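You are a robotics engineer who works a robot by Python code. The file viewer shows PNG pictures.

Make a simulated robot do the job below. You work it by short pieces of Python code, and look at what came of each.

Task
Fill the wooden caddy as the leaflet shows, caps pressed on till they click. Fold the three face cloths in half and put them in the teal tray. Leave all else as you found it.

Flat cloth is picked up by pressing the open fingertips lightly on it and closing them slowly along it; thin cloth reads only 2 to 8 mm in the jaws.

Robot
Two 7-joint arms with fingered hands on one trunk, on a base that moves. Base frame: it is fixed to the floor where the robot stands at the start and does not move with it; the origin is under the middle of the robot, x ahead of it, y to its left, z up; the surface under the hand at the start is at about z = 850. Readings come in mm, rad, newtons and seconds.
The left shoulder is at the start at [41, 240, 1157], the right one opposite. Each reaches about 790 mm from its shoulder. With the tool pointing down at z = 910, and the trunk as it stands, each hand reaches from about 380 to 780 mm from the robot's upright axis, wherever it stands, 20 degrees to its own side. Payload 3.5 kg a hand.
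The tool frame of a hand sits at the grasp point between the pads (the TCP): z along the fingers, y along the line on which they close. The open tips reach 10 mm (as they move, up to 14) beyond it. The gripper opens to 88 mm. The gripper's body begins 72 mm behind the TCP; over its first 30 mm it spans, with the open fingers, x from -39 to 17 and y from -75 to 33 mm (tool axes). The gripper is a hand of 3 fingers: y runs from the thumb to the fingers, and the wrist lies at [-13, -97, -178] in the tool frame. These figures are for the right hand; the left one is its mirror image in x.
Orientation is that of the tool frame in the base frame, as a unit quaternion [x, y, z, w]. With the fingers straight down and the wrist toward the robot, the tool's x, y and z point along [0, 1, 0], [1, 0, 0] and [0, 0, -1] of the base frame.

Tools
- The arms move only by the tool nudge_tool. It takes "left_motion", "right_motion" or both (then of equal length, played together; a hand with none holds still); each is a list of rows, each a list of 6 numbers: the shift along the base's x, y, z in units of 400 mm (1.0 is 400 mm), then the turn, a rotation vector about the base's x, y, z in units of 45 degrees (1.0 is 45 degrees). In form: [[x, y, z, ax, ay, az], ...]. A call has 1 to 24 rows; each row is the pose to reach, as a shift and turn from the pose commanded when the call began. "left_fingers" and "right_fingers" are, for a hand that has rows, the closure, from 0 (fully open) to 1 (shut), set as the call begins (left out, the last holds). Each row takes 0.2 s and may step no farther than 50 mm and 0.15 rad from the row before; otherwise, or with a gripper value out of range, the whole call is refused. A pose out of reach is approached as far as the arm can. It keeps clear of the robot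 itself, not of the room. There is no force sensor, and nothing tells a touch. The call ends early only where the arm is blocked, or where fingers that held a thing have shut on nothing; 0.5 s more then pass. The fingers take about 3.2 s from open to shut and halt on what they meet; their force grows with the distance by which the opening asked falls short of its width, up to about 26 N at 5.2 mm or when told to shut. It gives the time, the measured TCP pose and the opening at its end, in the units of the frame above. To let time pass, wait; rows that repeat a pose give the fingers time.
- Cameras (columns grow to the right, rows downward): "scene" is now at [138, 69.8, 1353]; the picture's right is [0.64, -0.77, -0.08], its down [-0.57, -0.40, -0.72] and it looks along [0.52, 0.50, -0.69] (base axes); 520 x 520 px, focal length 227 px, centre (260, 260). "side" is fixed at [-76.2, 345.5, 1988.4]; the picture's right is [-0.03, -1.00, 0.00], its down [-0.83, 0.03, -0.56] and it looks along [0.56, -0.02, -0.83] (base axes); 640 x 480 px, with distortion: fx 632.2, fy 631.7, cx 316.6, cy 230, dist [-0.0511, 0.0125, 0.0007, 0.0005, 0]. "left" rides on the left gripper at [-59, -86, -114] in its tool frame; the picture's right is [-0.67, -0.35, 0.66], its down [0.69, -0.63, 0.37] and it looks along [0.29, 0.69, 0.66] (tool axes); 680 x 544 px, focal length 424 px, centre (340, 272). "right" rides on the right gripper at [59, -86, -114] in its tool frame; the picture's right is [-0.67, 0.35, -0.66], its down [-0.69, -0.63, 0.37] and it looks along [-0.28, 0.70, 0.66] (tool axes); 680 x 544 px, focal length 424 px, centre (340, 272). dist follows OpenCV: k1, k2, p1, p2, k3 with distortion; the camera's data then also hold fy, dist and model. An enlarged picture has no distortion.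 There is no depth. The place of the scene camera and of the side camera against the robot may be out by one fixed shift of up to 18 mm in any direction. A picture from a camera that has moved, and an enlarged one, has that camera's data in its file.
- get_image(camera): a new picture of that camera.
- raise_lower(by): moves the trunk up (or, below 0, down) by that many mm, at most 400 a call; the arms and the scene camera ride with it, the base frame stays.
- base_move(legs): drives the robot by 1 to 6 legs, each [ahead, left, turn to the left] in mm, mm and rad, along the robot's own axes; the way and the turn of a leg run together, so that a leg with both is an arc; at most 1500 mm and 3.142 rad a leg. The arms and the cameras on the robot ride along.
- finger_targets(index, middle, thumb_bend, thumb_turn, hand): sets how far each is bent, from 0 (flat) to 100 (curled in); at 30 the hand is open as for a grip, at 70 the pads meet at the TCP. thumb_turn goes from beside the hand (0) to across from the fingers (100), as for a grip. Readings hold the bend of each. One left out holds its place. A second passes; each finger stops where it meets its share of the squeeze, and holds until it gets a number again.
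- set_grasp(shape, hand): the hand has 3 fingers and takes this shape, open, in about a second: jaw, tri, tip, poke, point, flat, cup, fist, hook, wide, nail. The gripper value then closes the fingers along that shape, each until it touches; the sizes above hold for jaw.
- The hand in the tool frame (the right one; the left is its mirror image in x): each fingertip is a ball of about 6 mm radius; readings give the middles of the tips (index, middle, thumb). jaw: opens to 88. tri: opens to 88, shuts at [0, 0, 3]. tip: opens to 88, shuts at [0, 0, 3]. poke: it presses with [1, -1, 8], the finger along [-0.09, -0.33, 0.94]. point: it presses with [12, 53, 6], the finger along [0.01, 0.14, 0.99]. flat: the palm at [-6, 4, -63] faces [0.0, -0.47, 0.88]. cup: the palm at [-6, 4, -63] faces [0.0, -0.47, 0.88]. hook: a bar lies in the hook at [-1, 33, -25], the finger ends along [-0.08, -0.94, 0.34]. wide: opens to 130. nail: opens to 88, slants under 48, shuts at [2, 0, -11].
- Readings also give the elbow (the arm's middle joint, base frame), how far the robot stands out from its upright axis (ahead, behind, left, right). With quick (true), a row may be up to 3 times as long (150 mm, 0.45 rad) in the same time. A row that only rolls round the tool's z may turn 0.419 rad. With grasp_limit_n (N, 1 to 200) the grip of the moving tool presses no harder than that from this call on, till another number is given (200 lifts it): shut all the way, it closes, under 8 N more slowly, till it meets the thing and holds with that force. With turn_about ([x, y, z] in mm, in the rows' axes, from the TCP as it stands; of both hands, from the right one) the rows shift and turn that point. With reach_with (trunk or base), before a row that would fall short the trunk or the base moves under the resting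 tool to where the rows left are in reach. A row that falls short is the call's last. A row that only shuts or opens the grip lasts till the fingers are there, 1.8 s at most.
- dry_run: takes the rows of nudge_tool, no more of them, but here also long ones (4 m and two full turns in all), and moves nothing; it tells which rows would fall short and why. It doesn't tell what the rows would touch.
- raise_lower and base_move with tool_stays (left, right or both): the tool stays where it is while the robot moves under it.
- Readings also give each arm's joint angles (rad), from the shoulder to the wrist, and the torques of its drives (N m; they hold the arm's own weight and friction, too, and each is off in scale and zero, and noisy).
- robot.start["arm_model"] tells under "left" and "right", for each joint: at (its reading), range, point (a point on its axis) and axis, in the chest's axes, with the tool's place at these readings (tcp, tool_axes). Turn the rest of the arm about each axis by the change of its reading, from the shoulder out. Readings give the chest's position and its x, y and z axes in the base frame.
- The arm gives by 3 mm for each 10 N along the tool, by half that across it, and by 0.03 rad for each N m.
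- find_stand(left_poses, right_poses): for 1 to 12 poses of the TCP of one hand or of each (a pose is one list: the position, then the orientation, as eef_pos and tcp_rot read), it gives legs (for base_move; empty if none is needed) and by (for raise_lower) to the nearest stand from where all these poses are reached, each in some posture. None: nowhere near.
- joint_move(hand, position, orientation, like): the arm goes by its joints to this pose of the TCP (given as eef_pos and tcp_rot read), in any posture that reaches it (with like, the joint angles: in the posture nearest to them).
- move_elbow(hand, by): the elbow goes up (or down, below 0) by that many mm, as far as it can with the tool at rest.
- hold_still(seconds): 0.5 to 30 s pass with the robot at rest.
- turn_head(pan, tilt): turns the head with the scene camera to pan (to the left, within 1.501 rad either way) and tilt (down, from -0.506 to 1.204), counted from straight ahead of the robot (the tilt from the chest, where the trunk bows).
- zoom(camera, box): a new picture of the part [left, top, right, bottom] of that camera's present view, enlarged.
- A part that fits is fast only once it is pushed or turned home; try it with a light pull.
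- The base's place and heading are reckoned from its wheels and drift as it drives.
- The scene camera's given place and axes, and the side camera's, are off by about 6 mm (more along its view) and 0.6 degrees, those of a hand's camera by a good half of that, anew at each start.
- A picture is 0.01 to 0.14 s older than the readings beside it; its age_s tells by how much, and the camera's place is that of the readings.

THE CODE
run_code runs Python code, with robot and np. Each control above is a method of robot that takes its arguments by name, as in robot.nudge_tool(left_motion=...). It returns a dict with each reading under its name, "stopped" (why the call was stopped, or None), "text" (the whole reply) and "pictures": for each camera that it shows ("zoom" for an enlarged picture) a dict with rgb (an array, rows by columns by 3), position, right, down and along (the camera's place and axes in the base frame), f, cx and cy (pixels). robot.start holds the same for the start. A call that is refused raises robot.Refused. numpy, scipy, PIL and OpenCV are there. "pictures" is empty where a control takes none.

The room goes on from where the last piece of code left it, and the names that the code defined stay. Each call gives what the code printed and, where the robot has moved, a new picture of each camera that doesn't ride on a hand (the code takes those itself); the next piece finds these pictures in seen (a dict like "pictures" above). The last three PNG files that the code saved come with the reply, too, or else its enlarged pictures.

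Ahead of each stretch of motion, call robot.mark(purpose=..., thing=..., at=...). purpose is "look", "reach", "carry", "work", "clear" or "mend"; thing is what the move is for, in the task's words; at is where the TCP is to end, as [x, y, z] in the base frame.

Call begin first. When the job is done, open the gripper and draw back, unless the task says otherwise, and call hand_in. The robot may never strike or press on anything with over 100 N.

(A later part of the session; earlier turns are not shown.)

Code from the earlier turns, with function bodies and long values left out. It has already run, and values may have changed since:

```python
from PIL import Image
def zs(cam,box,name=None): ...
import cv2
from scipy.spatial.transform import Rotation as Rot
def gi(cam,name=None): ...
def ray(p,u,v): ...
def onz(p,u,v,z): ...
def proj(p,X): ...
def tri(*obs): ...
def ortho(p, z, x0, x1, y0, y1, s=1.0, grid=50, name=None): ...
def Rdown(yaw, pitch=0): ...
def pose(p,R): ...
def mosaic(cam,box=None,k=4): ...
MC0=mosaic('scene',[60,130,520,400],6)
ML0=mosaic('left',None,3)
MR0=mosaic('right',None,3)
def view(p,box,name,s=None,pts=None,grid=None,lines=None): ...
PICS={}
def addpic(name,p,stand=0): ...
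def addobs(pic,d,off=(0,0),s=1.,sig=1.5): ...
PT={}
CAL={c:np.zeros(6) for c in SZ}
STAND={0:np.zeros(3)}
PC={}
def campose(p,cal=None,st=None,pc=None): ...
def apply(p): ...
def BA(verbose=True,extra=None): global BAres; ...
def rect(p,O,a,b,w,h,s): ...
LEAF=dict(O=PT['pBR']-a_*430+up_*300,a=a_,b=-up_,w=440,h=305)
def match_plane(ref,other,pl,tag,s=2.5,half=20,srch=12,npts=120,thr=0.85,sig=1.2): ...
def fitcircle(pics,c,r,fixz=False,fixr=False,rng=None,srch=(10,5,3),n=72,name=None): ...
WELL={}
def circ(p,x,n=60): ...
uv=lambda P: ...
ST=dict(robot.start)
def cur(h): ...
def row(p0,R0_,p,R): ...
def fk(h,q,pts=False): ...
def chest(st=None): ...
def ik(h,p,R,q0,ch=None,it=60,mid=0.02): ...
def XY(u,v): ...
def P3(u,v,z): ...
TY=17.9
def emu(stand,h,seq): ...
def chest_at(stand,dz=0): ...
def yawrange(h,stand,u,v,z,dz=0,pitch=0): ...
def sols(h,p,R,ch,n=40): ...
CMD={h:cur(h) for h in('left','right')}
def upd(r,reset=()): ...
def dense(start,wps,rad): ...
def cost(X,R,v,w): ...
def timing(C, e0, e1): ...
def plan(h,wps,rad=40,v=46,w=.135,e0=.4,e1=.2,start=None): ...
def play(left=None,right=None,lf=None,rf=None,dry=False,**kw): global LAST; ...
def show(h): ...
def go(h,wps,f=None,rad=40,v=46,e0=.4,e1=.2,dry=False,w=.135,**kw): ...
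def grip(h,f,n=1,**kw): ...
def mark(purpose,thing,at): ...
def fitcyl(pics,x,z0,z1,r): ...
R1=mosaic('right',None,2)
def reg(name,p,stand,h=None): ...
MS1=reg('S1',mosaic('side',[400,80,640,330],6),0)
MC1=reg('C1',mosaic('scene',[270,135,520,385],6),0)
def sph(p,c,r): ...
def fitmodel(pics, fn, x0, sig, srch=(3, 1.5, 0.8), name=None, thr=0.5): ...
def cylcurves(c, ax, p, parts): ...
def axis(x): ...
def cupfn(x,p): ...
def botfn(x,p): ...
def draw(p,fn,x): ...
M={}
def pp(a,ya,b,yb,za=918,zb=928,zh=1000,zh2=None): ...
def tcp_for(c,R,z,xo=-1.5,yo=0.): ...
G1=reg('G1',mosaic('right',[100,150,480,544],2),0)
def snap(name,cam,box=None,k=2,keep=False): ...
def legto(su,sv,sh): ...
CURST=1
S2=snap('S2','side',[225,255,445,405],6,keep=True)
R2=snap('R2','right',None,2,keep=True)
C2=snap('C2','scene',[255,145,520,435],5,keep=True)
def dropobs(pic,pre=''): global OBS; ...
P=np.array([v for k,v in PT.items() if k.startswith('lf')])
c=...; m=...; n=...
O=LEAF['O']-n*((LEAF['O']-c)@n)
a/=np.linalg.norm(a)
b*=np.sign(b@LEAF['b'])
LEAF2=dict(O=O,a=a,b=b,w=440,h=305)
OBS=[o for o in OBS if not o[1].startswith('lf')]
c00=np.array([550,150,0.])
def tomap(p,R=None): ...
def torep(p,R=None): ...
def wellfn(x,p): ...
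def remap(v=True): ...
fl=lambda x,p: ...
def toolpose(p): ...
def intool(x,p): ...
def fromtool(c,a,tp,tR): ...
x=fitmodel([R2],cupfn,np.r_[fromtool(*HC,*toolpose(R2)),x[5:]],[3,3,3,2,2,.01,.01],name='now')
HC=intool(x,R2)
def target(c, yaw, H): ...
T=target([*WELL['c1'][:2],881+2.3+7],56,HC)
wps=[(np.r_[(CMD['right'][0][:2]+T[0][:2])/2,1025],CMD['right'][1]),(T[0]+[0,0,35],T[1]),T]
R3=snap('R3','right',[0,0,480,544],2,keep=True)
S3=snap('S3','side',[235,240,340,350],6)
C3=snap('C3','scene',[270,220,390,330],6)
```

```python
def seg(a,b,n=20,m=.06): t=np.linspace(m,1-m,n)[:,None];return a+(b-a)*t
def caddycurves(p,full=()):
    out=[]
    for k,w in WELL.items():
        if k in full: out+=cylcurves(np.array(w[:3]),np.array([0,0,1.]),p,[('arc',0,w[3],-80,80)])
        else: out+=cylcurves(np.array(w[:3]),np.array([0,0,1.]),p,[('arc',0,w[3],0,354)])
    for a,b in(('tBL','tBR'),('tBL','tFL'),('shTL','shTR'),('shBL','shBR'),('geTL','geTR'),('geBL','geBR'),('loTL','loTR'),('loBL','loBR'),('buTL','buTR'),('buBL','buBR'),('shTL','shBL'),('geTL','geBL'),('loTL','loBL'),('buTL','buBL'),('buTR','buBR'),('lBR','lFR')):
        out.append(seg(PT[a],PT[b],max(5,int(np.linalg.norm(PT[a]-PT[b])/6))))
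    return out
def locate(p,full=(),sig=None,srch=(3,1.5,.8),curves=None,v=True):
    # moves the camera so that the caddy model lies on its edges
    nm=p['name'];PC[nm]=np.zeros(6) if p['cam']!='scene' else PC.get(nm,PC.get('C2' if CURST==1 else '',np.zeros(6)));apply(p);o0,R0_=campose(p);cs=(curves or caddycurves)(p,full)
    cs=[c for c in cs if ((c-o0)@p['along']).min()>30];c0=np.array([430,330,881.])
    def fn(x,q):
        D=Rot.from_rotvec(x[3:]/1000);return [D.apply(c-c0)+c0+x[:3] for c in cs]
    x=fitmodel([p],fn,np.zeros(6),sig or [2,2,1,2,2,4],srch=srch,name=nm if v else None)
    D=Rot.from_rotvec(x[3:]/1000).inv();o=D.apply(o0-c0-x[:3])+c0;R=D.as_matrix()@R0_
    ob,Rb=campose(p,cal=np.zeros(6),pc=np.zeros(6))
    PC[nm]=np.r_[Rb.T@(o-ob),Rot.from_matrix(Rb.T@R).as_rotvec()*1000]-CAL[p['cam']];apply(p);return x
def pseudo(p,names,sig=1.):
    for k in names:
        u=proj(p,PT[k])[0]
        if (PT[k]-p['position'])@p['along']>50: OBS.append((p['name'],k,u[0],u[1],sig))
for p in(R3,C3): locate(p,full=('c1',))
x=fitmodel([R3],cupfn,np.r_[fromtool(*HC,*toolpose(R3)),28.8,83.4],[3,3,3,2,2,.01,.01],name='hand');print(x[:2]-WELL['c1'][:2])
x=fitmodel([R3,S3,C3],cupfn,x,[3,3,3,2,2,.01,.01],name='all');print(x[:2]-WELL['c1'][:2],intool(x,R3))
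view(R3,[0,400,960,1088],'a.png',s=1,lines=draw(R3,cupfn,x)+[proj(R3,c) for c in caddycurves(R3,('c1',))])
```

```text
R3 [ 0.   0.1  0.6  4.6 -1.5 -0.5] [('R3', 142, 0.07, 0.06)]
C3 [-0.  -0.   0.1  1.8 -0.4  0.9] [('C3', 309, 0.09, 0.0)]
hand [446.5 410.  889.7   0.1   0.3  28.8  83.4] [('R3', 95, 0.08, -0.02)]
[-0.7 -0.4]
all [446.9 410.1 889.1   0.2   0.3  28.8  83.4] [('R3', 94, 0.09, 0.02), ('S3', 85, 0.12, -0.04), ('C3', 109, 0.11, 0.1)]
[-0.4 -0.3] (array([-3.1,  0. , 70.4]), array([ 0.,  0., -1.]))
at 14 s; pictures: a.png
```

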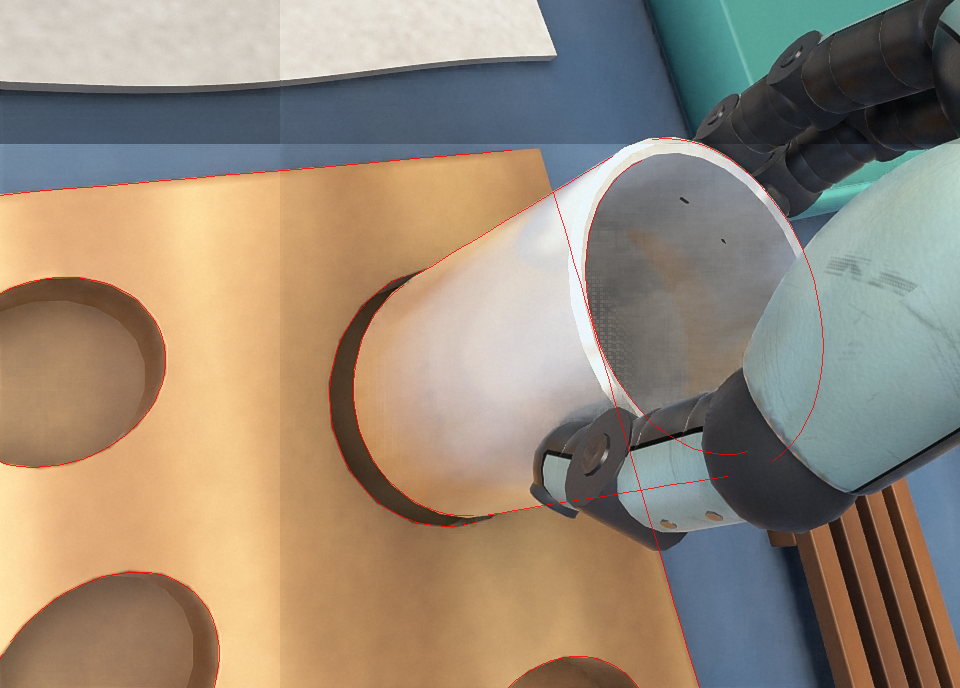

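```python
p,R=CMD['right'];go('right',[(p+[.4,.3,-8],R),(p+[.4,.3,-24],R)],v=9,rad=0,e0=.5,e1=.4)
if ST['right_eef_pos'][2]-CMD['right'][0][2]<1.5:
    mark('clear','near cup',p+[0,0,40])
    grip('right',0.15)
    Image.fromarray(gi('right')['rgb']).save('a.png')
```

```text
right t 15.9 pos [439.3 415.7 936.6] err [-0.2 -0.1  0.1] rot err [-0.2 -0.   0.2] w 47.2 q [1.641, 0.03, -1.283, 1.218, 1.276, -1.379, 1.436] elbow [465.0, 45.0, 1130.0] tips [[4.7, 29.8, 3.1], [-9.7, 29.1, 3.5], [0.8, -33.0, 1.7]]
right t 17.2 pos [439.  415.4 936.2] err [-0.5 -0.4 -0.3] rot err [-0.2 -0.   0.2] w 75.4 q [1.641, 0.03, -1.285, 1.22, 1.274, -1.379, 1.44] elbow [465.0, 45.0, 1130.0] tips [[4.5, 43.3, 3.5], [-10.5, 42.8, 4.4], [0.7, -44.7, 1.4]]
at 17 s; pictures: scene, side, a.png
```

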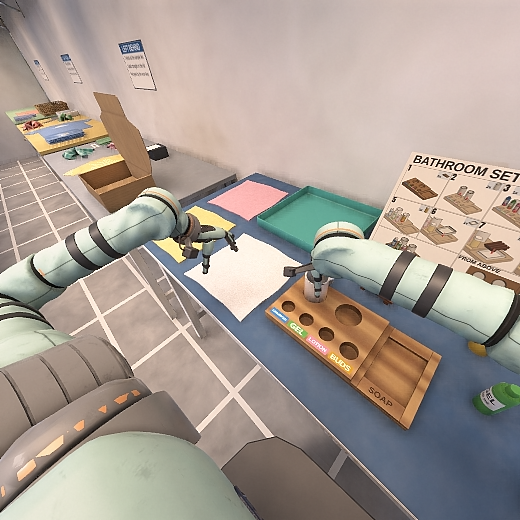

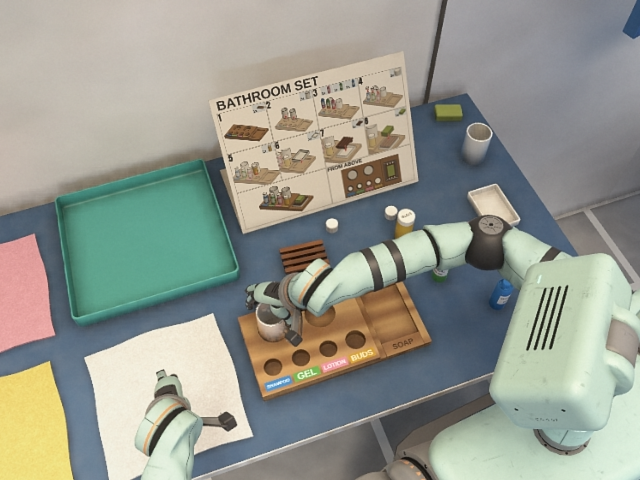

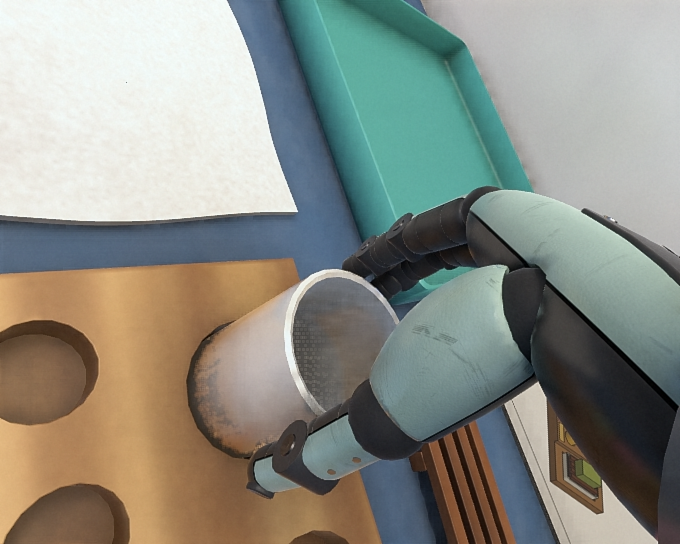

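```python
pseudo(R3,['tBL','tFL','tBR','shTL','geTR'],1.5);BA(False);print(STAND[1],CAL['right'])
def refit():
    M['cupB']=fitmodel([MS1,MC1,MR0],cupfn,M['cupB'],[5,5,3,.01,.01,1,3])
    for k,ps in(('blue',[MS1,MC1,R1]),('green',[MS1,MC1,R1,MR0]),('pink',[MS1,MC1,R1,MR0])): M[k]=fitmodel(ps,botfn,M[k],[5,5,3,.01,.01,1,3])
refit();remap(False);print(M)
R=Rdown(TY);g,R=torep(tcp_for(M['cupB'],R,923,-2.3),R)
p,R0_=CMD['right']
wps=[(p+[0,0,62],R0_),(P3(690,-180,1003),Rdown(TY+10)),(g+[0,0,68],R),(g,R)]
print(go('right',wps,dry=True,rad=[35,100,35]))
mark('reach','far cup',g)
go('right',wps,rad=[35,100,35],f=0.1)
R4=snap('R4','right',None,2,keep=True);Image.fromarray(R4['rgb']).save('a.png')
x=fitmodel([R4],cupfn,M['cupB'],[3,3,.3,.01,.01,.01,.01],name='B');print(intool(x,R4))
```

```text
[  2.8  -4.9 -11.8] [ 0.  -0.4 -0.4  3.3 -6.3  3.3]
{'cupA': array([ 546. , -107.5,  854.8,    0. ,    0. ,   28.8,   83.4]), 'cupB': array([893.8, -58.7, 853.1,  -0. ,   0. ,  28.9,  83.8]), 'blue': array([500.3, -41.1, 852. ,  -0. ,   0. ,  16. ,  88.4]), 'green': array([568. ,  67.5, 851.7,  -0. ,   0. ,  16. ,  88.9]), 'pink': array([640. ,  -2.1, 852.1,  -0. ,   0. ,  16. ,  89. ])}
every row is in reach
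right fingertips at the last pose, as now bent (base frame): [[932.0, -30.0, 920.0], [936.0, -44.0, 919.0], [850.0, -62.0, 921.0]]
right t 21.8 pos [892.9 -48.4 922.3] err [ 0.2 -0.8 -0.7] rot err [-0.1 -0.1 -0. ] w 80.0 q [1.276, 0.927, -1.011, 0.857, 1.497, -1.047, 0.609] elbow [548.0, -225.0, 1122.0] tips [[4.7, 46.2, 2.7], [-9.3, 45.3, 4.2], [0.4, -47.2, 2.4]]
B [893.  -59.  853.1  -0.    0.   28.9  83.8] [('R4', 88, 0.06, -0.01)]
(array([-1.3, -0.9, 69.3]), array([-0.,  0., -1.]))
at 22 s; pictures: scene, side, a.png
```

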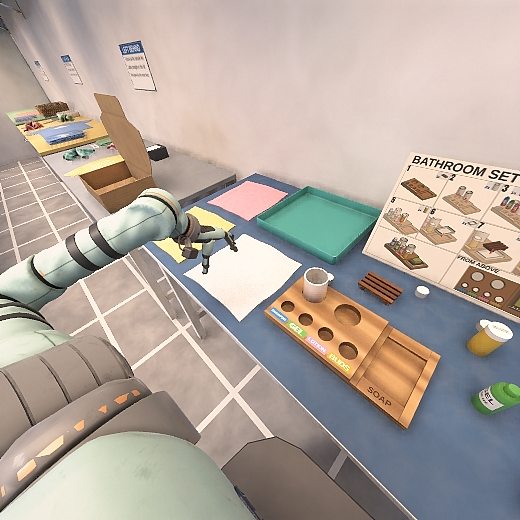

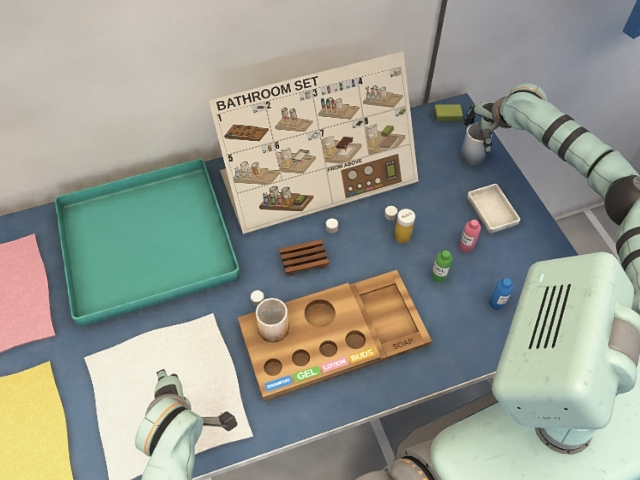

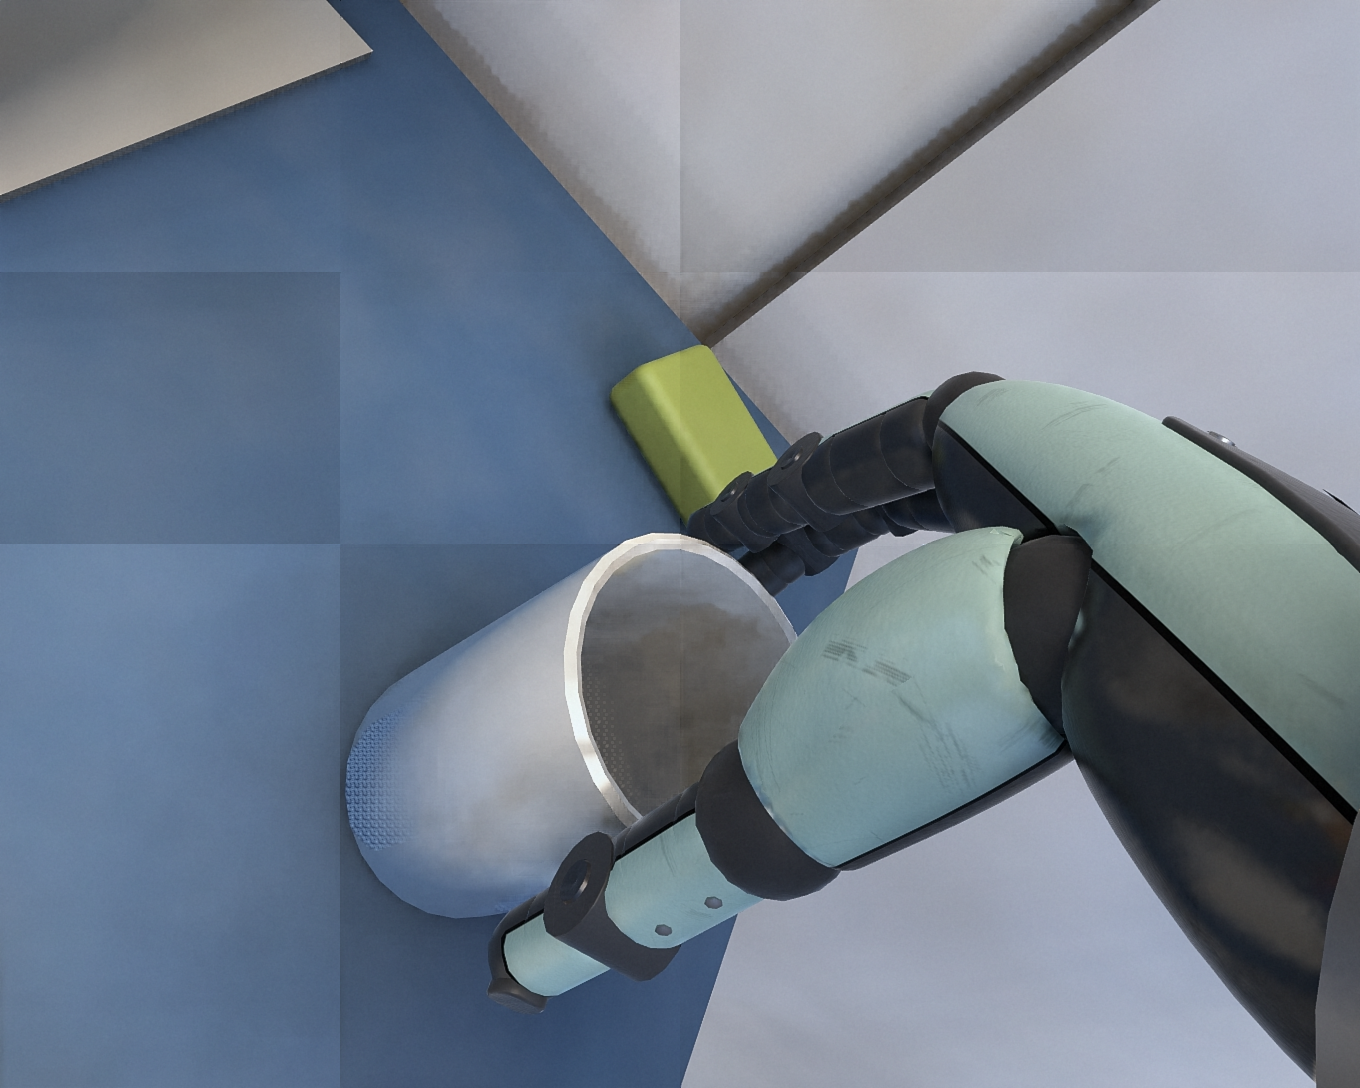

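```python
def held(fn,x0,h='right',name='G',sig=None,box=None):
    p=snap(name,h,box or ([100,150,480,544] if h=='right' else [200,150,580,544]),2)
    x=fitmodel([p],fn,x0,sig or [3,3,.3,2,2,.01,.01],name=name);H=intool(x,p);print('in tool',H[0],np.degrees(H[1][:2]));return x,H,p
grip('right',1.0,grasp_limit_n=15)
x,HC,p=held(cupfn,M['cupB']);drop0=x[2]-851.7
T=target([*WELL['c2'][:2],881+drop0+7],TY+25,HC);p,R=CMD['right']
wps=[(p+[0,0,60],R),(P3(740,-250,1036),Rdown(TY+5)),(P3(600,30,1036),Rdown(TY+20)),(T[0]+[0,0,45],T[1]),T]
assert 45<ST['right_gripper_width']<60
mark('carry','far cup',T[0]-[0,0,25])
go('right',wps,rad=[40,70,70,35],e0=.2)
def hover(k,fn,H,par,full,name,sbox=[235,240,400,385],cbox=[270,250,400,380],usec=True,uses=True,sig=None):
    Rr=snap(name,'right',[0,150,480,544],2,keep=True);ps=[Rr];locate(Rr,full=full)
    if uses: ps.append(snap('Sx','side',sbox,5))
    if usec: C=snap('Cx','scene',cbox,5);locate(C,full=full);ps.append(C)
    x1=fitmodel([Rr],fn,np.r_[fromtool(*H,*toolpose(Rr)),par],sig or [3,3,1,2,2,.01,.01],name='hand')
    x=fitmodel(ps,fn,x1,sig or [3,3,3,2,2,.01,.01],name='all');print('off hand',x1[:2]-WELL[k][:2],'all',x[:2]-WELL[k][:2],'z',x[2])
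    view(Rr,[0,0,960,788],'a.png',s=1,lines=draw(Rr,fn,x)+[proj(Rr,c) for c in caddycurves(Rr,full)])
    for q,n in zip(ps[1:],'bc'): view(q,[0,0,*q['rgb'].shape[1::-1]],n+'.png',s=1,lines=draw(q,fn,x))
    return x
x=hover('c2',cupfn,HC,[28.9,83.8],('c1','c2'),'R5')
```

```text
right t 23.9 pos [893.1 -48.4 922.6] err [ 0.4 -0.8 -0.4] rot err [-0.1 -0.1 -0. ] w 49.9 q [1.276, 0.927, -1.011, 0.857, 1.497, -1.049, 0.609] elbow [548.0, -225.0, 1122.0] tips [[5.3, 28.0, 2.8], [-9.7, 27.3, 2.2], [0.2, -34.0, 3.3]]
G [893.3 -58.7 853.1  -0.2   0.   28.9  83.8] [('G', 91, 0.06, -0.01)]
in tool [-1.1 -0.7 69.5] [-0.  -0.1]
right t 28.0 pos [470.5 325.6 958.9] err [-0.6  0.3  0. ] rot err [-0. -0.  0.] w 48.3 q [1.653, 0.316, -1.33, 1.639, 1.375, -1.635, 1.878] elbow [517.0, -18.0, 1156.0] tips [[5.3, 28.0, 2.8], [-8.2, 27.8, 3.6], [-1.4, -35.5, 2.6]]
R5 [ 0.3 -0.1  0.1  0.3 -0.5 -1.3] [('R5', 134, 0.07, -0.01)]
Cx [ 0.1  0.2 -0.1  1.3 -0.7  0.7] [('Cx', 430, 0.12, -0.0)]
hand [475.1 319.1 889.3  -0.1   0.6  28.9  83.8] [('R5', 95, 0.06, -0.01)]
all [475.3 319.1 889.   -0.2   0.6  28.9  83.8] [('R5', 93, 0.09, -0.01), ('Sx', 100, 0.09, 0.02), ('Cx', 102, 0.13, 0.01)]
off hand [-1.1 -0.8] all [-0.8 -0.8] z 889.0397278831169
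at 28 s; pictures: scene, side, a.png, b.png, c.png
```

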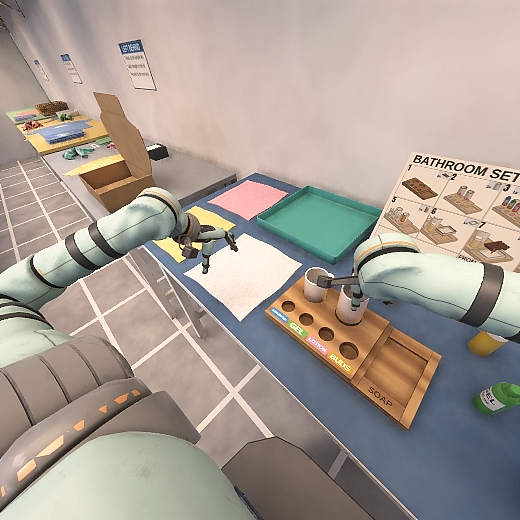

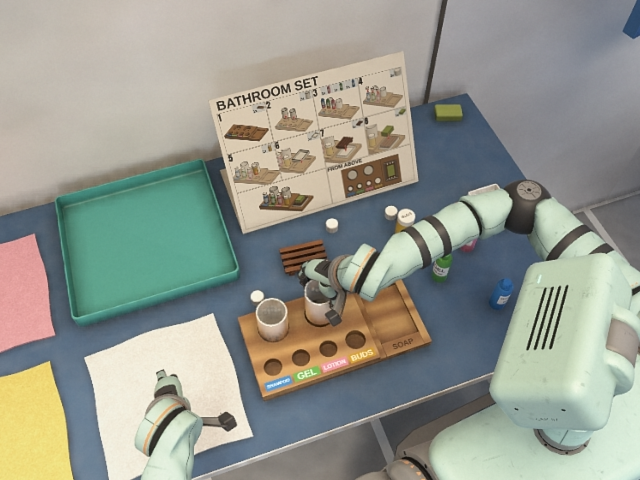

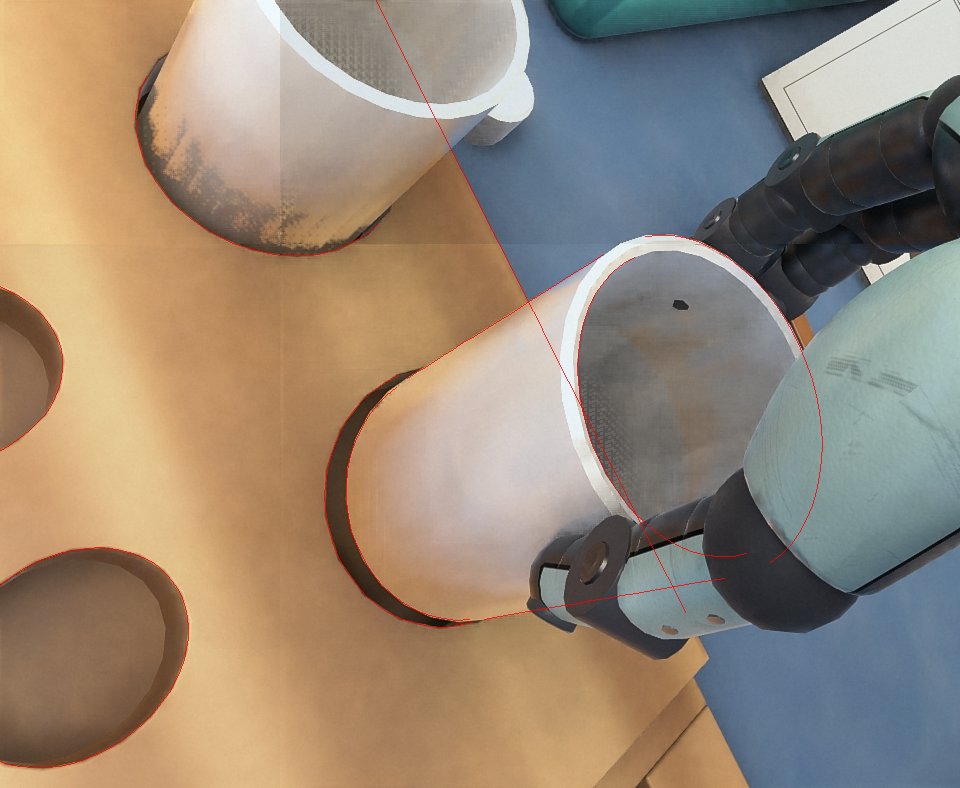

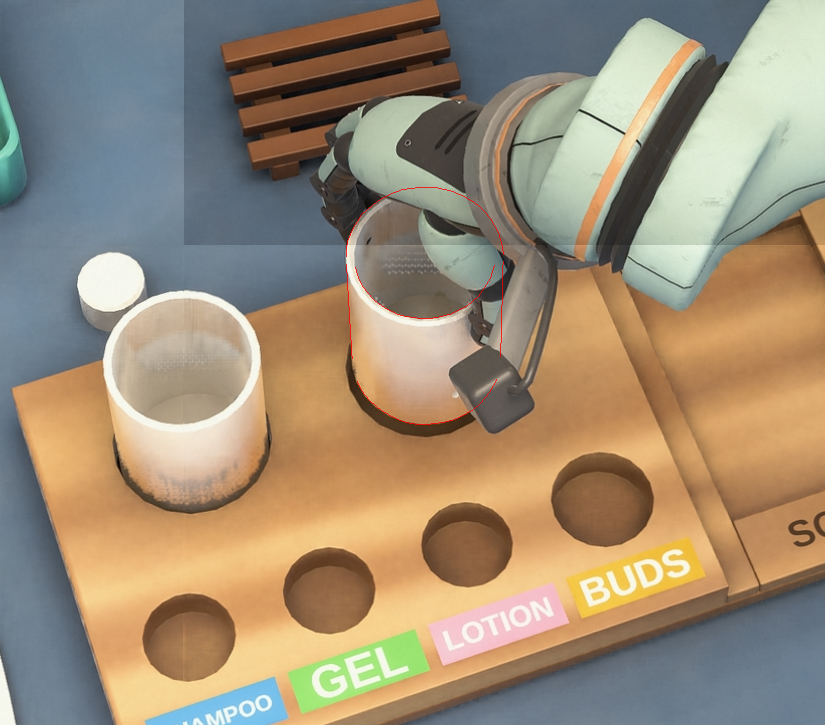

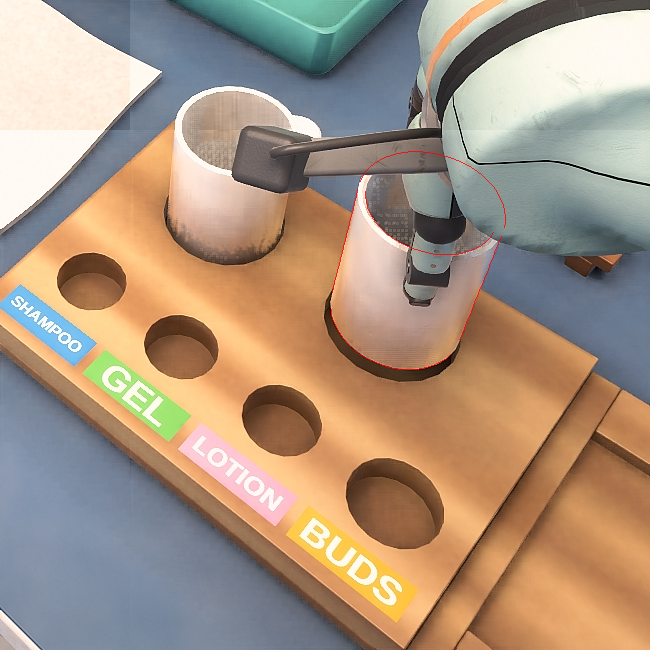

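```python
def seat(d,dz,fopen,thing,h='right',first=7):
    p,R=CMD[h];go(h,[(p+[d[0],d[1],-min(first,dz*.3)],R),(p+[d[0],d[1],-dz],R)],v=9,rad=0,e0=.5,e1=.4)
    if ST[h+'_eef_pos'][2]-CMD[h][0][2]<1.6:
        mark('clear',thing,p+[0,0,40]);grip(h,fopen);return True
    print('NOT SEATED');return False
R5=PICS['R5']
def intoolplane(p,u,v,x):
    tp,tR=toolpose(p);o,d=ray(p,u,v);o=tR.inv().apply(o-tp);d=tR.inv().apply(d);return o+d*(x-o[0])/d[0]
print('DIP,PIP',intoolplane(R5,716,218,12.5),intoolplane(R5,791,160,13.5),'thumb IP',intoolplane(R5,593,567,9))
seat([.9,.8],24.4,0.17,'far cup')
rows_=[]
for k in('blue','green','pink'):
    for p in(MS1,R1):
        th=np.radians(TY+np.arange(0,360,.5));z=np.arange(925,855,-.5);TH,Z=np.meshgrid(th,z)
        P=np.stack([M[k][0]+16*np.cos(TH),M[k][1]+16*np.sin(TH),Z],-1);uvv=(proj(p,P.reshape(-1,3))-.5).reshape(*TH.shape,2).astype(np.float32)
        im=cv2.remap(p['rgb'],uvv[...,0],uvv[...,1],cv2.INTER_LINEAR);vis=(p['position'][0]-M[k][0])*np.cos(TH)+(p['position'][1]-M[k][1])*np.sin(TH)>16
        im[~vis]=0;im[:,360]=[255,0,0];rows_.append(im)
Image.fromarray(np.vstack(rows_)).save('a.png')
```

```text
DIP,PIP [ 12.5  31.3 -14.6] [ 13.5  35.1 -33.4] thumb IP [  9.  -41.7 -23.1]
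right t 29.2 pos [471.5 326.5 934.7] err [-0.5  0.4  0.2] rot err [-0. -0.  0.] w 48.5 q [1.611, 0.298, -1.356, 1.62, 1.312, -1.6, 1.871] elbow [515.0, -18.0, 1140.0] tips [[5.3, 28.0, 2.8], [-8.2, 27.8, 3.6], [-0.1, -35.2, 2.7]]
right t 30.4 pos [471.2 325.8 934.4] err [-0.8 -0.3 -0.1] rot err [-0. -0.  0.] w 74.2 q [1.609, 0.298, -1.358, 1.623, 1.312, -1.602, 1.873] elbow [516.0, -18.0, 1140.0] tips [[5.3, 41.6, 3.6], [-10.5, 41.9, 4.0], [-0.1, -44.1, 3.0]]
at 30 s; pictures: scene, side, a.png
```

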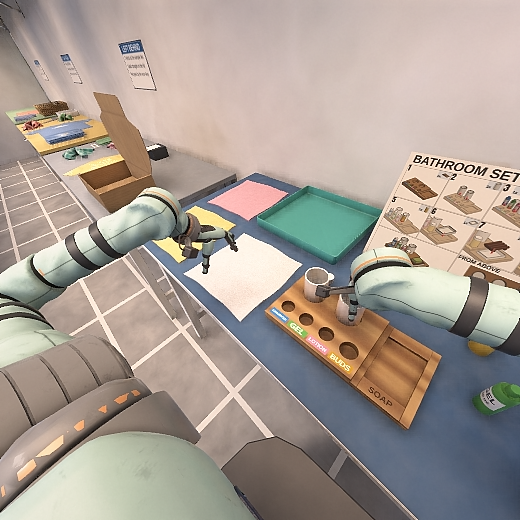

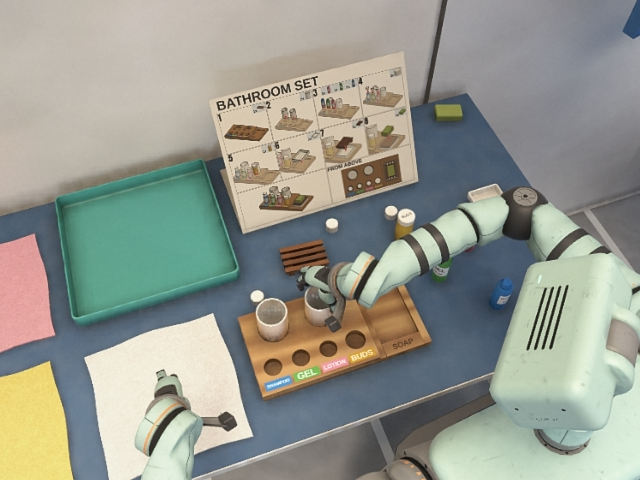

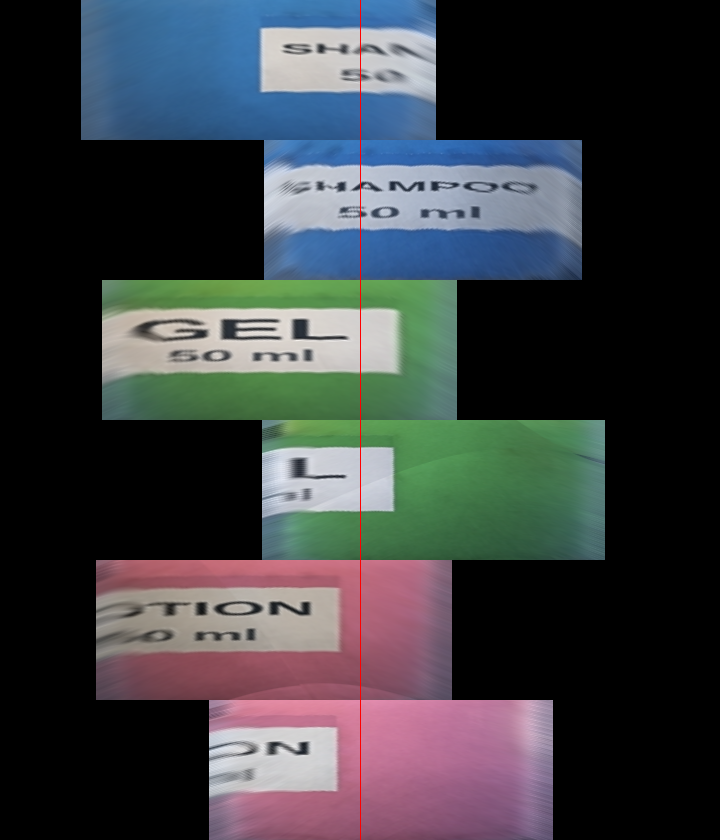

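```python
pseudo(R5,['tBL','tBR','shTL','geTR','buTR'],1.5);BA(False);refit();remap(False)
R=Rdown(TY+70);g,R=torep(tcp_for(M['blue'],R,920,-2.0),R)
p,R0_=CMD['right']
wps=[(p+[0,0,58],R0_),(g+[0,0,70],R),(g,R)]
t=go('right',wps,dry=True,rad=[35,40]);print(t)
if 'every row' in t:
    mark('reach','shampoo bottle',g)
    go('right',wps,rad=[35,40])
    x,HB,p=held(botfn,M['blue'],sig=[3,3,.3,.01,.01,.01,.01]);view(p,[0,0,760,788],'a.png',s=1,lines=draw(p,botfn,x))
```

```text
every row is in reach
right fingertips at the last pose, as now bent (base frame): [[494.0, 5.0, 917.0], [509.0, 4.0, 916.0], [496.0, -81.0, 917.0]]
right t 33.5 pos [497.2 -37.6 920.4] err [-0.6 -0.8  0.4] rot err [-0.  -0.1  0.1] w 73.4 q [0.892, 1.635, -1.026, 2.409, 1.705, -0.737, 0.044] elbow [446.0, -403.0, 1187.0] tips [[5.3, 41.6, 3.6], [-10.5, 41.9, 4.0], [-0.1, -44.1, 3.0]]
G [499.5 -40.  852.6  -0.    0.   16.   88.4] [('G', 74, 0.11, 0.01)]
in tool [-1.7  1.9 67.8] [-0.1  0. ]
at 34 s; pictures: scene, side, a.png
```

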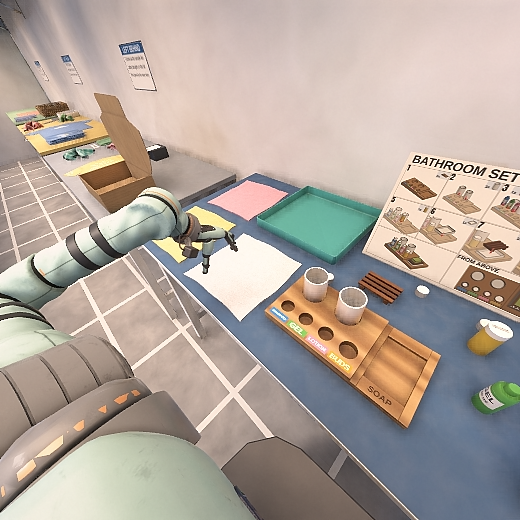

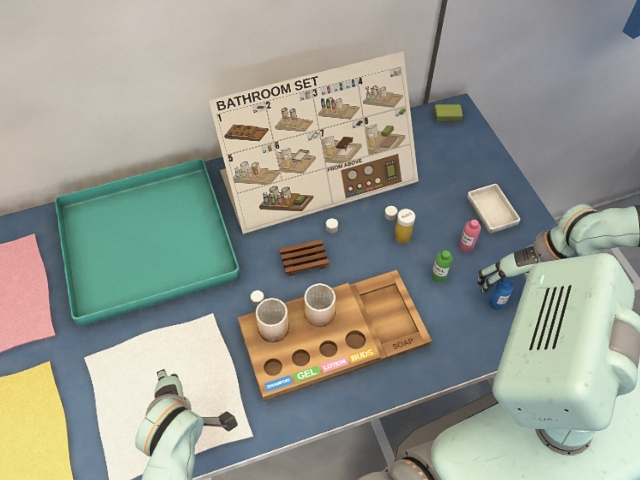

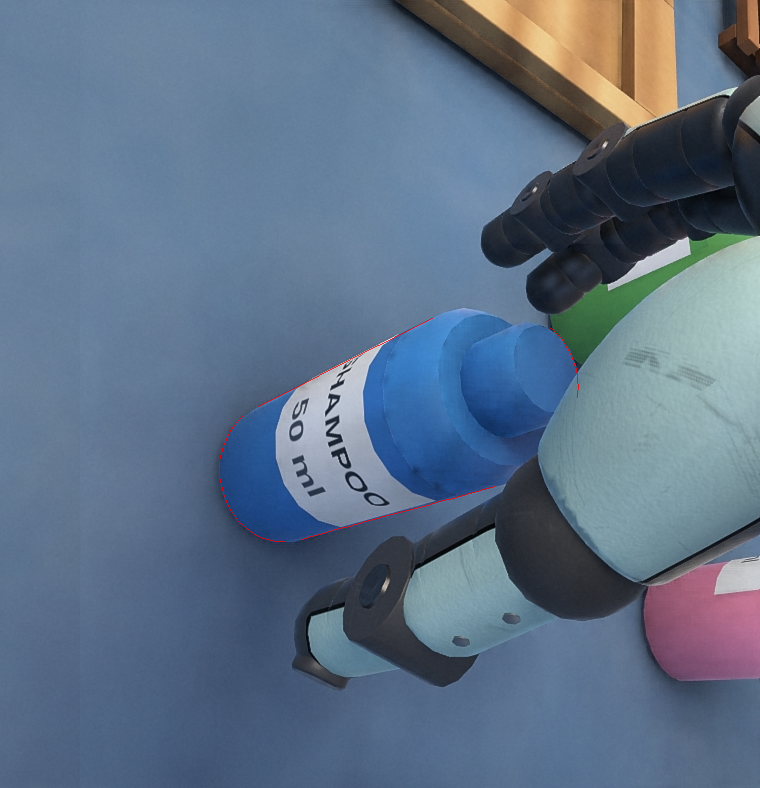

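```python
def closeon(h,H,want=(-2,-0.5),N=10,f=1.0):
    p,R=CMD[h];d=R.apply([H[0][0]-want[0],H[0][1]-want[1],0])
    if np.linalg.norm(d)>0.9: play(**{h:[(p+d,R)]*2,h[0]+'f':f},grasp_limit_n=N)
    for i in range(3):
        w=ST[h+'_gripper_width'];grip(h,f,grasp_limit_n=N)
        if ST[h+'_gripper_width']<WEXP+1: break
WEXP=32;closeon('right',HB)
x,HB,p=held(botfn,x);view(p,[0,0,760,788],'a.png',s=1,lines=draw(p,botfn,x));drop0=x[2]-851.7
T=target([*WELL['sh'][:2],881+drop0+6],TY+45,HB);p,R=CMD['right']
wps=[(p+[0,0,62],R),(P3(470,0,985),Rdown(TY+62)),(T[0]+[0,0,32],T[1]),T]
print(go('right',wps,rad=[35,60,25],dry=True))
```

```text
right t 35.2 pos [497.3 -35.3 920.3] err [-0.3 -0.9  0.3] rot err [-0.  -0.1  0.1] w 28.3 q [0.895, 1.627, -1.026, 2.407, 1.698, -0.744, 0.058] elbow [448.0, -402.0, 1185.0] tips [[5.0, 17.4, 3.7], [-8.8, 17.7, 4.6], [-0.1, -24.8, 2.8]]
G [499.7 -41.1 852.8  -0.1  -0.5  16.   88.4] [('G', 71, 0.09, 0.0)]
in tool [-1.9 -1.5 67.5] [ 0.  -0.5]
every row is in reach
right fingertips at the last pose, as now bent (base frame): [[364.0, 434.0, 951.0], [376.0, 427.0, 952.0], [349.0, 394.0, 953.0]]
at 35 s; pictures: scene, side, a.png
```

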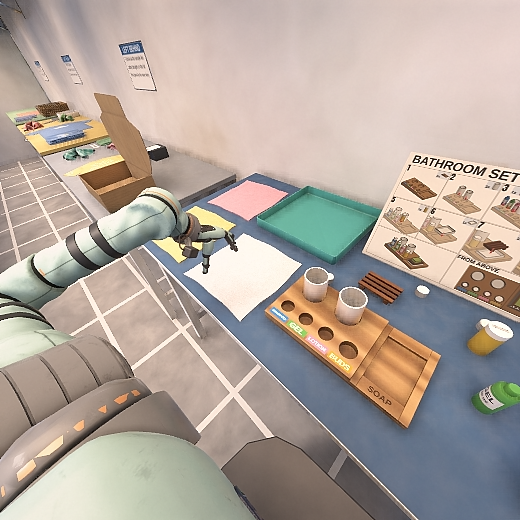

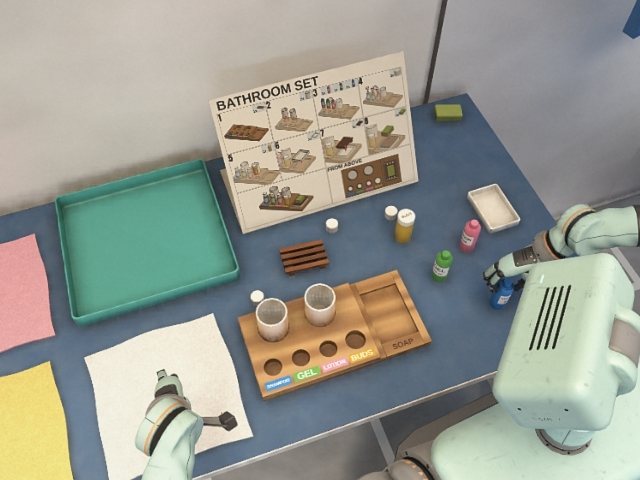

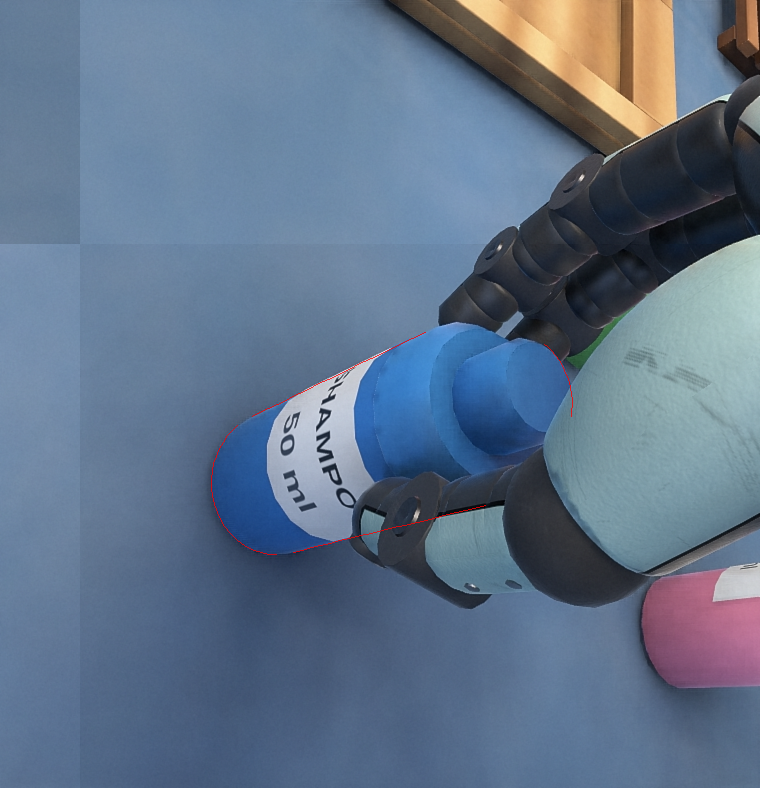

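```python
mark('carry','shampoo bottle',T[0]-[0,0,24])
go('right',wps,rad=[35,60,25],e0=.2)
x=hover('sh',botfn,HB,[16,88.8],('c1','c2','sh'),'R6')
```

```text
right t 38.9 pos [359.7 416.5 955.3] err [-0.9 -0.  -0.3] rot err [-0.1 -0.2 -0.1] w 22.6 q [1.742, -0.023, -1.321, 1.339, 1.356, -1.419, 1.536] elbow [450.0, 63.0, 1154.0] tips [[6.0, 15.4, 3.0], [-9.3, 15.8, 3.7], [1.1, -23.0, 2.9]]
R6 [-0.3  0.1  0.5  1.5  1.8  0.1] [('R6', 165, 0.1, 0.03)]
Cx [-0.1  0.  -0.   0.2 -0.5 -0.2] [('Cx', 393, 0.12, 0.0)]
hand [365.8 411.6 886.1   0.7  -0.5  16.   88.8] [('R6', 69, 0.09, 0.01)]
all [365.6 411.6 886.4   0.8  -0.6  16.   88.8] [('R6', 65, 0.1, -0.03), ('Sx', 63, 0.2, 0.11), ('Cx', 67, 0.12, -0.02)]
off hand [-1.2  0.5] all [-1.4  0.6] z 886.4069782826739
at 39 s; pictures: scene, side, a.png, b.png, c.png
```

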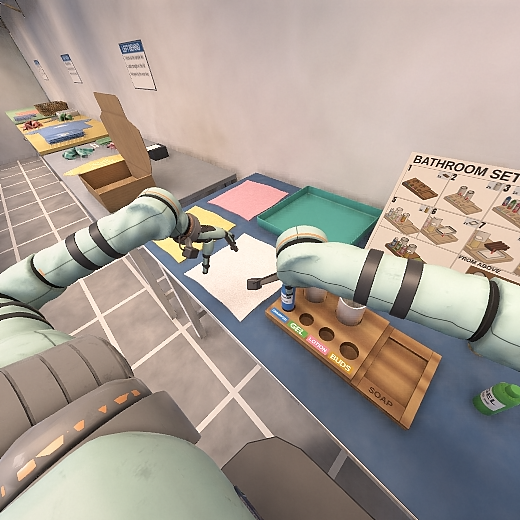

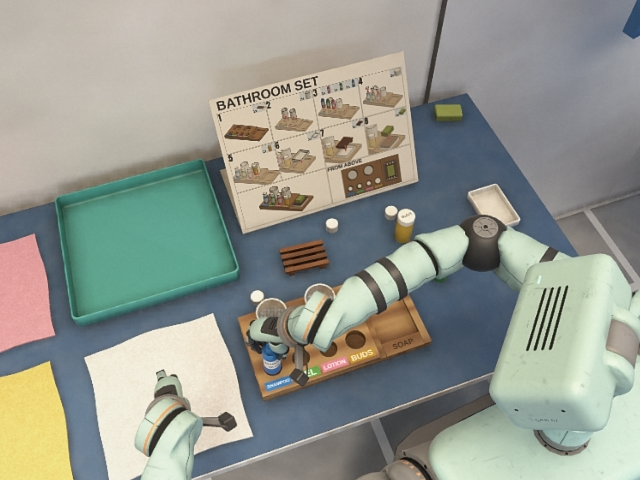

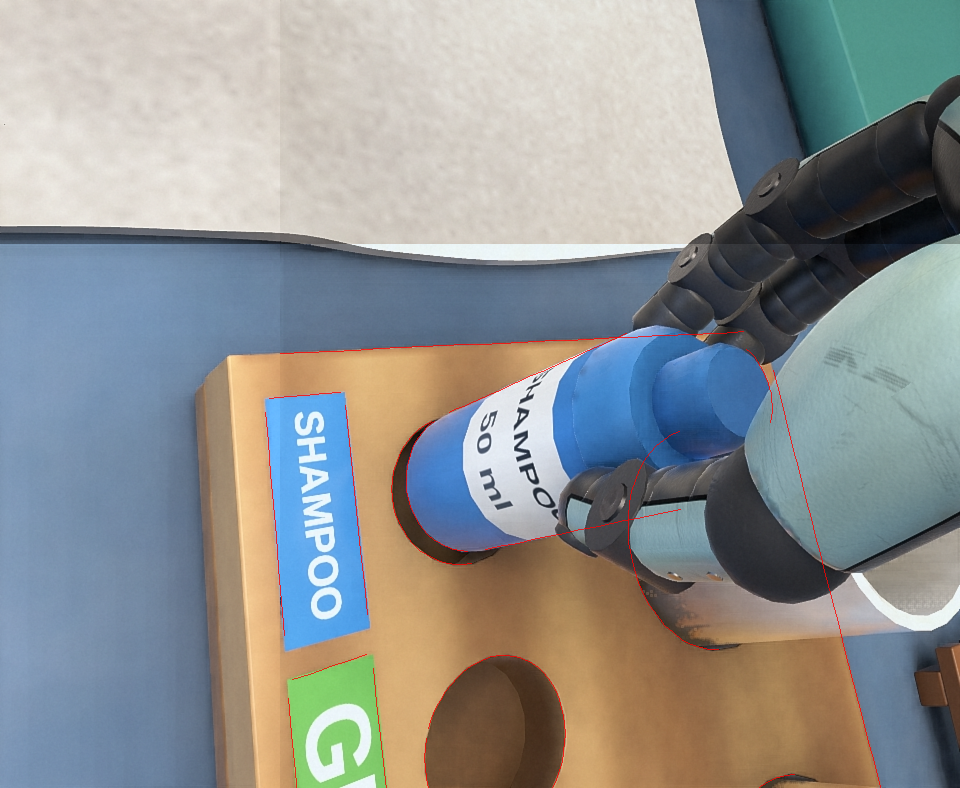

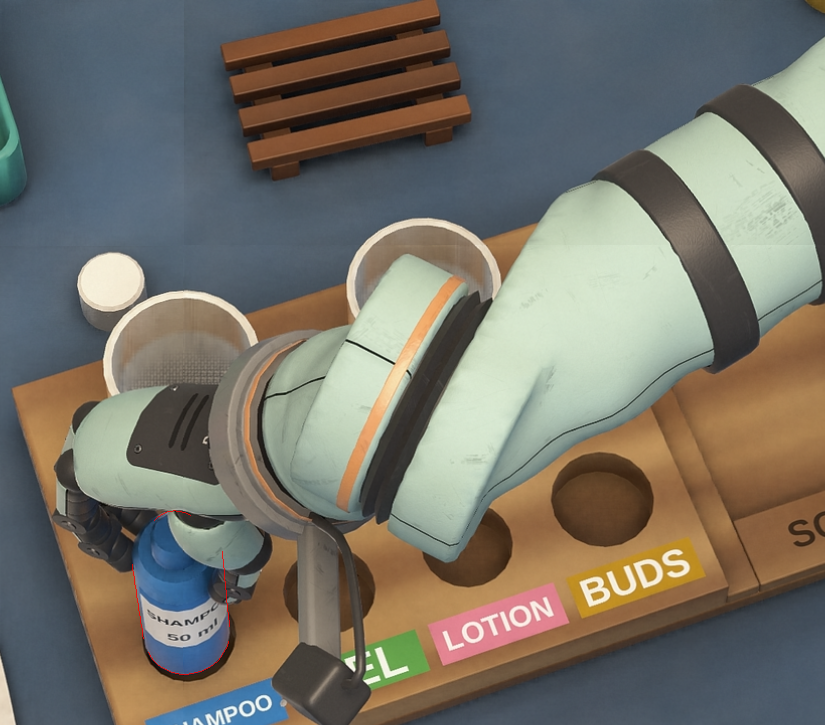

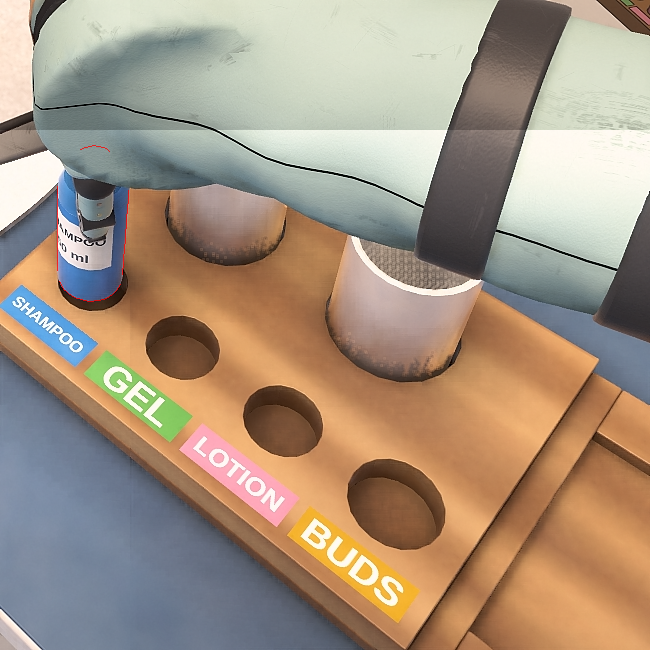

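```python
ok=seat([1.3,-.5],23.0,0.45,'shampoo bottle',first=4)
pseudo(PICS['R6'],['tBL','tFL','shTL','geTR'],1.5);BA(False);refit();remap(False);print(CAL['right'],STAND[1])
R=Rdown(TY-25);g,R=torep(tcp_for(M['green'],R,920,-2.0,-0.5),R)
p,R0_=CMD['right']
wps=[(p+[0,0,56],R0_),(P3(500,60,990),Rdown(TY+12)),(g+[0,0,62],R),(g,R)]
t=go('right',wps,dry=True,rad=[30,60,35]);print(t)
if ok and 'every row' in t:
    mark('reach','gel bottle',g)
    go('right',wps,rad=[30,60,35],e0=.25)
    x,HB,p=held(botfn,M['green'],sig=[3,3,.3,.01,.01,.01,.01]);view(p,[0,0,760,788],'a.png',s=1,lines=draw(p,botfn,x))
```

```text
right t 40.2 pos [361.3 416.  932.4] err [-0.6 -0.  -0.2] rot err [-0.1 -0.2 -0.1] w 22.7 q [1.758, -0.024, -1.408, 1.326, 1.337, -1.325, 1.55] elbow [449.0, 64.0, 1155.0] tips [[5.4, 16.8, 3.4], [-9.3, 15.8, 3.7], [0.3, -21.9, 2.2]]
right t 41.6 pos [361.3 416.  932.5] err [-0.6 -0.  -0.1] rot err [-0.1 -0.2 -0.1] w 49.0 q [1.758, -0.024, -1.408, 1.326, 1.339, -1.325, 1.548] elbow [449.0, 64.0, 1155.0] tips [[5.5, 30.0, 4.4], [-8.5, 29.6, 4.1], [-0.2, -30.8, 3.5]]
[-0.  -0.1 -0.4  3.4 -6.7  3.5] [  2.6  -4.8 -11.7]
every row is in reach
right fingertips at the last pose, as now bent (base frame): [[597.0, 75.0, 916.0], [595.0, 62.0, 917.0], [536.0, 77.0, 917.0]]
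right t 45.1 pos [566.2  74.1 920.3] err [-0.6 -0.2  0.3] rot err [0.  0.  0.1] w 49.1 q [1.784, 0.894, -1.778, 2.164, 1.559, -1.805, 2.848] elbow [551.0, -172.0, 1230.0] tips [[5.5, 30.0, 4.4], [-8.5, 29.6, 4.1], [-0.2, -30.8, 3.5]]
G [567.7  66.7 851.8  -0.    0.   16.   88.9] [('G', 67, 0.1, 0.0)]
in tool [-2.5  0.1 68.5] [ 0. -0.]
at 45 s; pictures: scene, side, a.png
```

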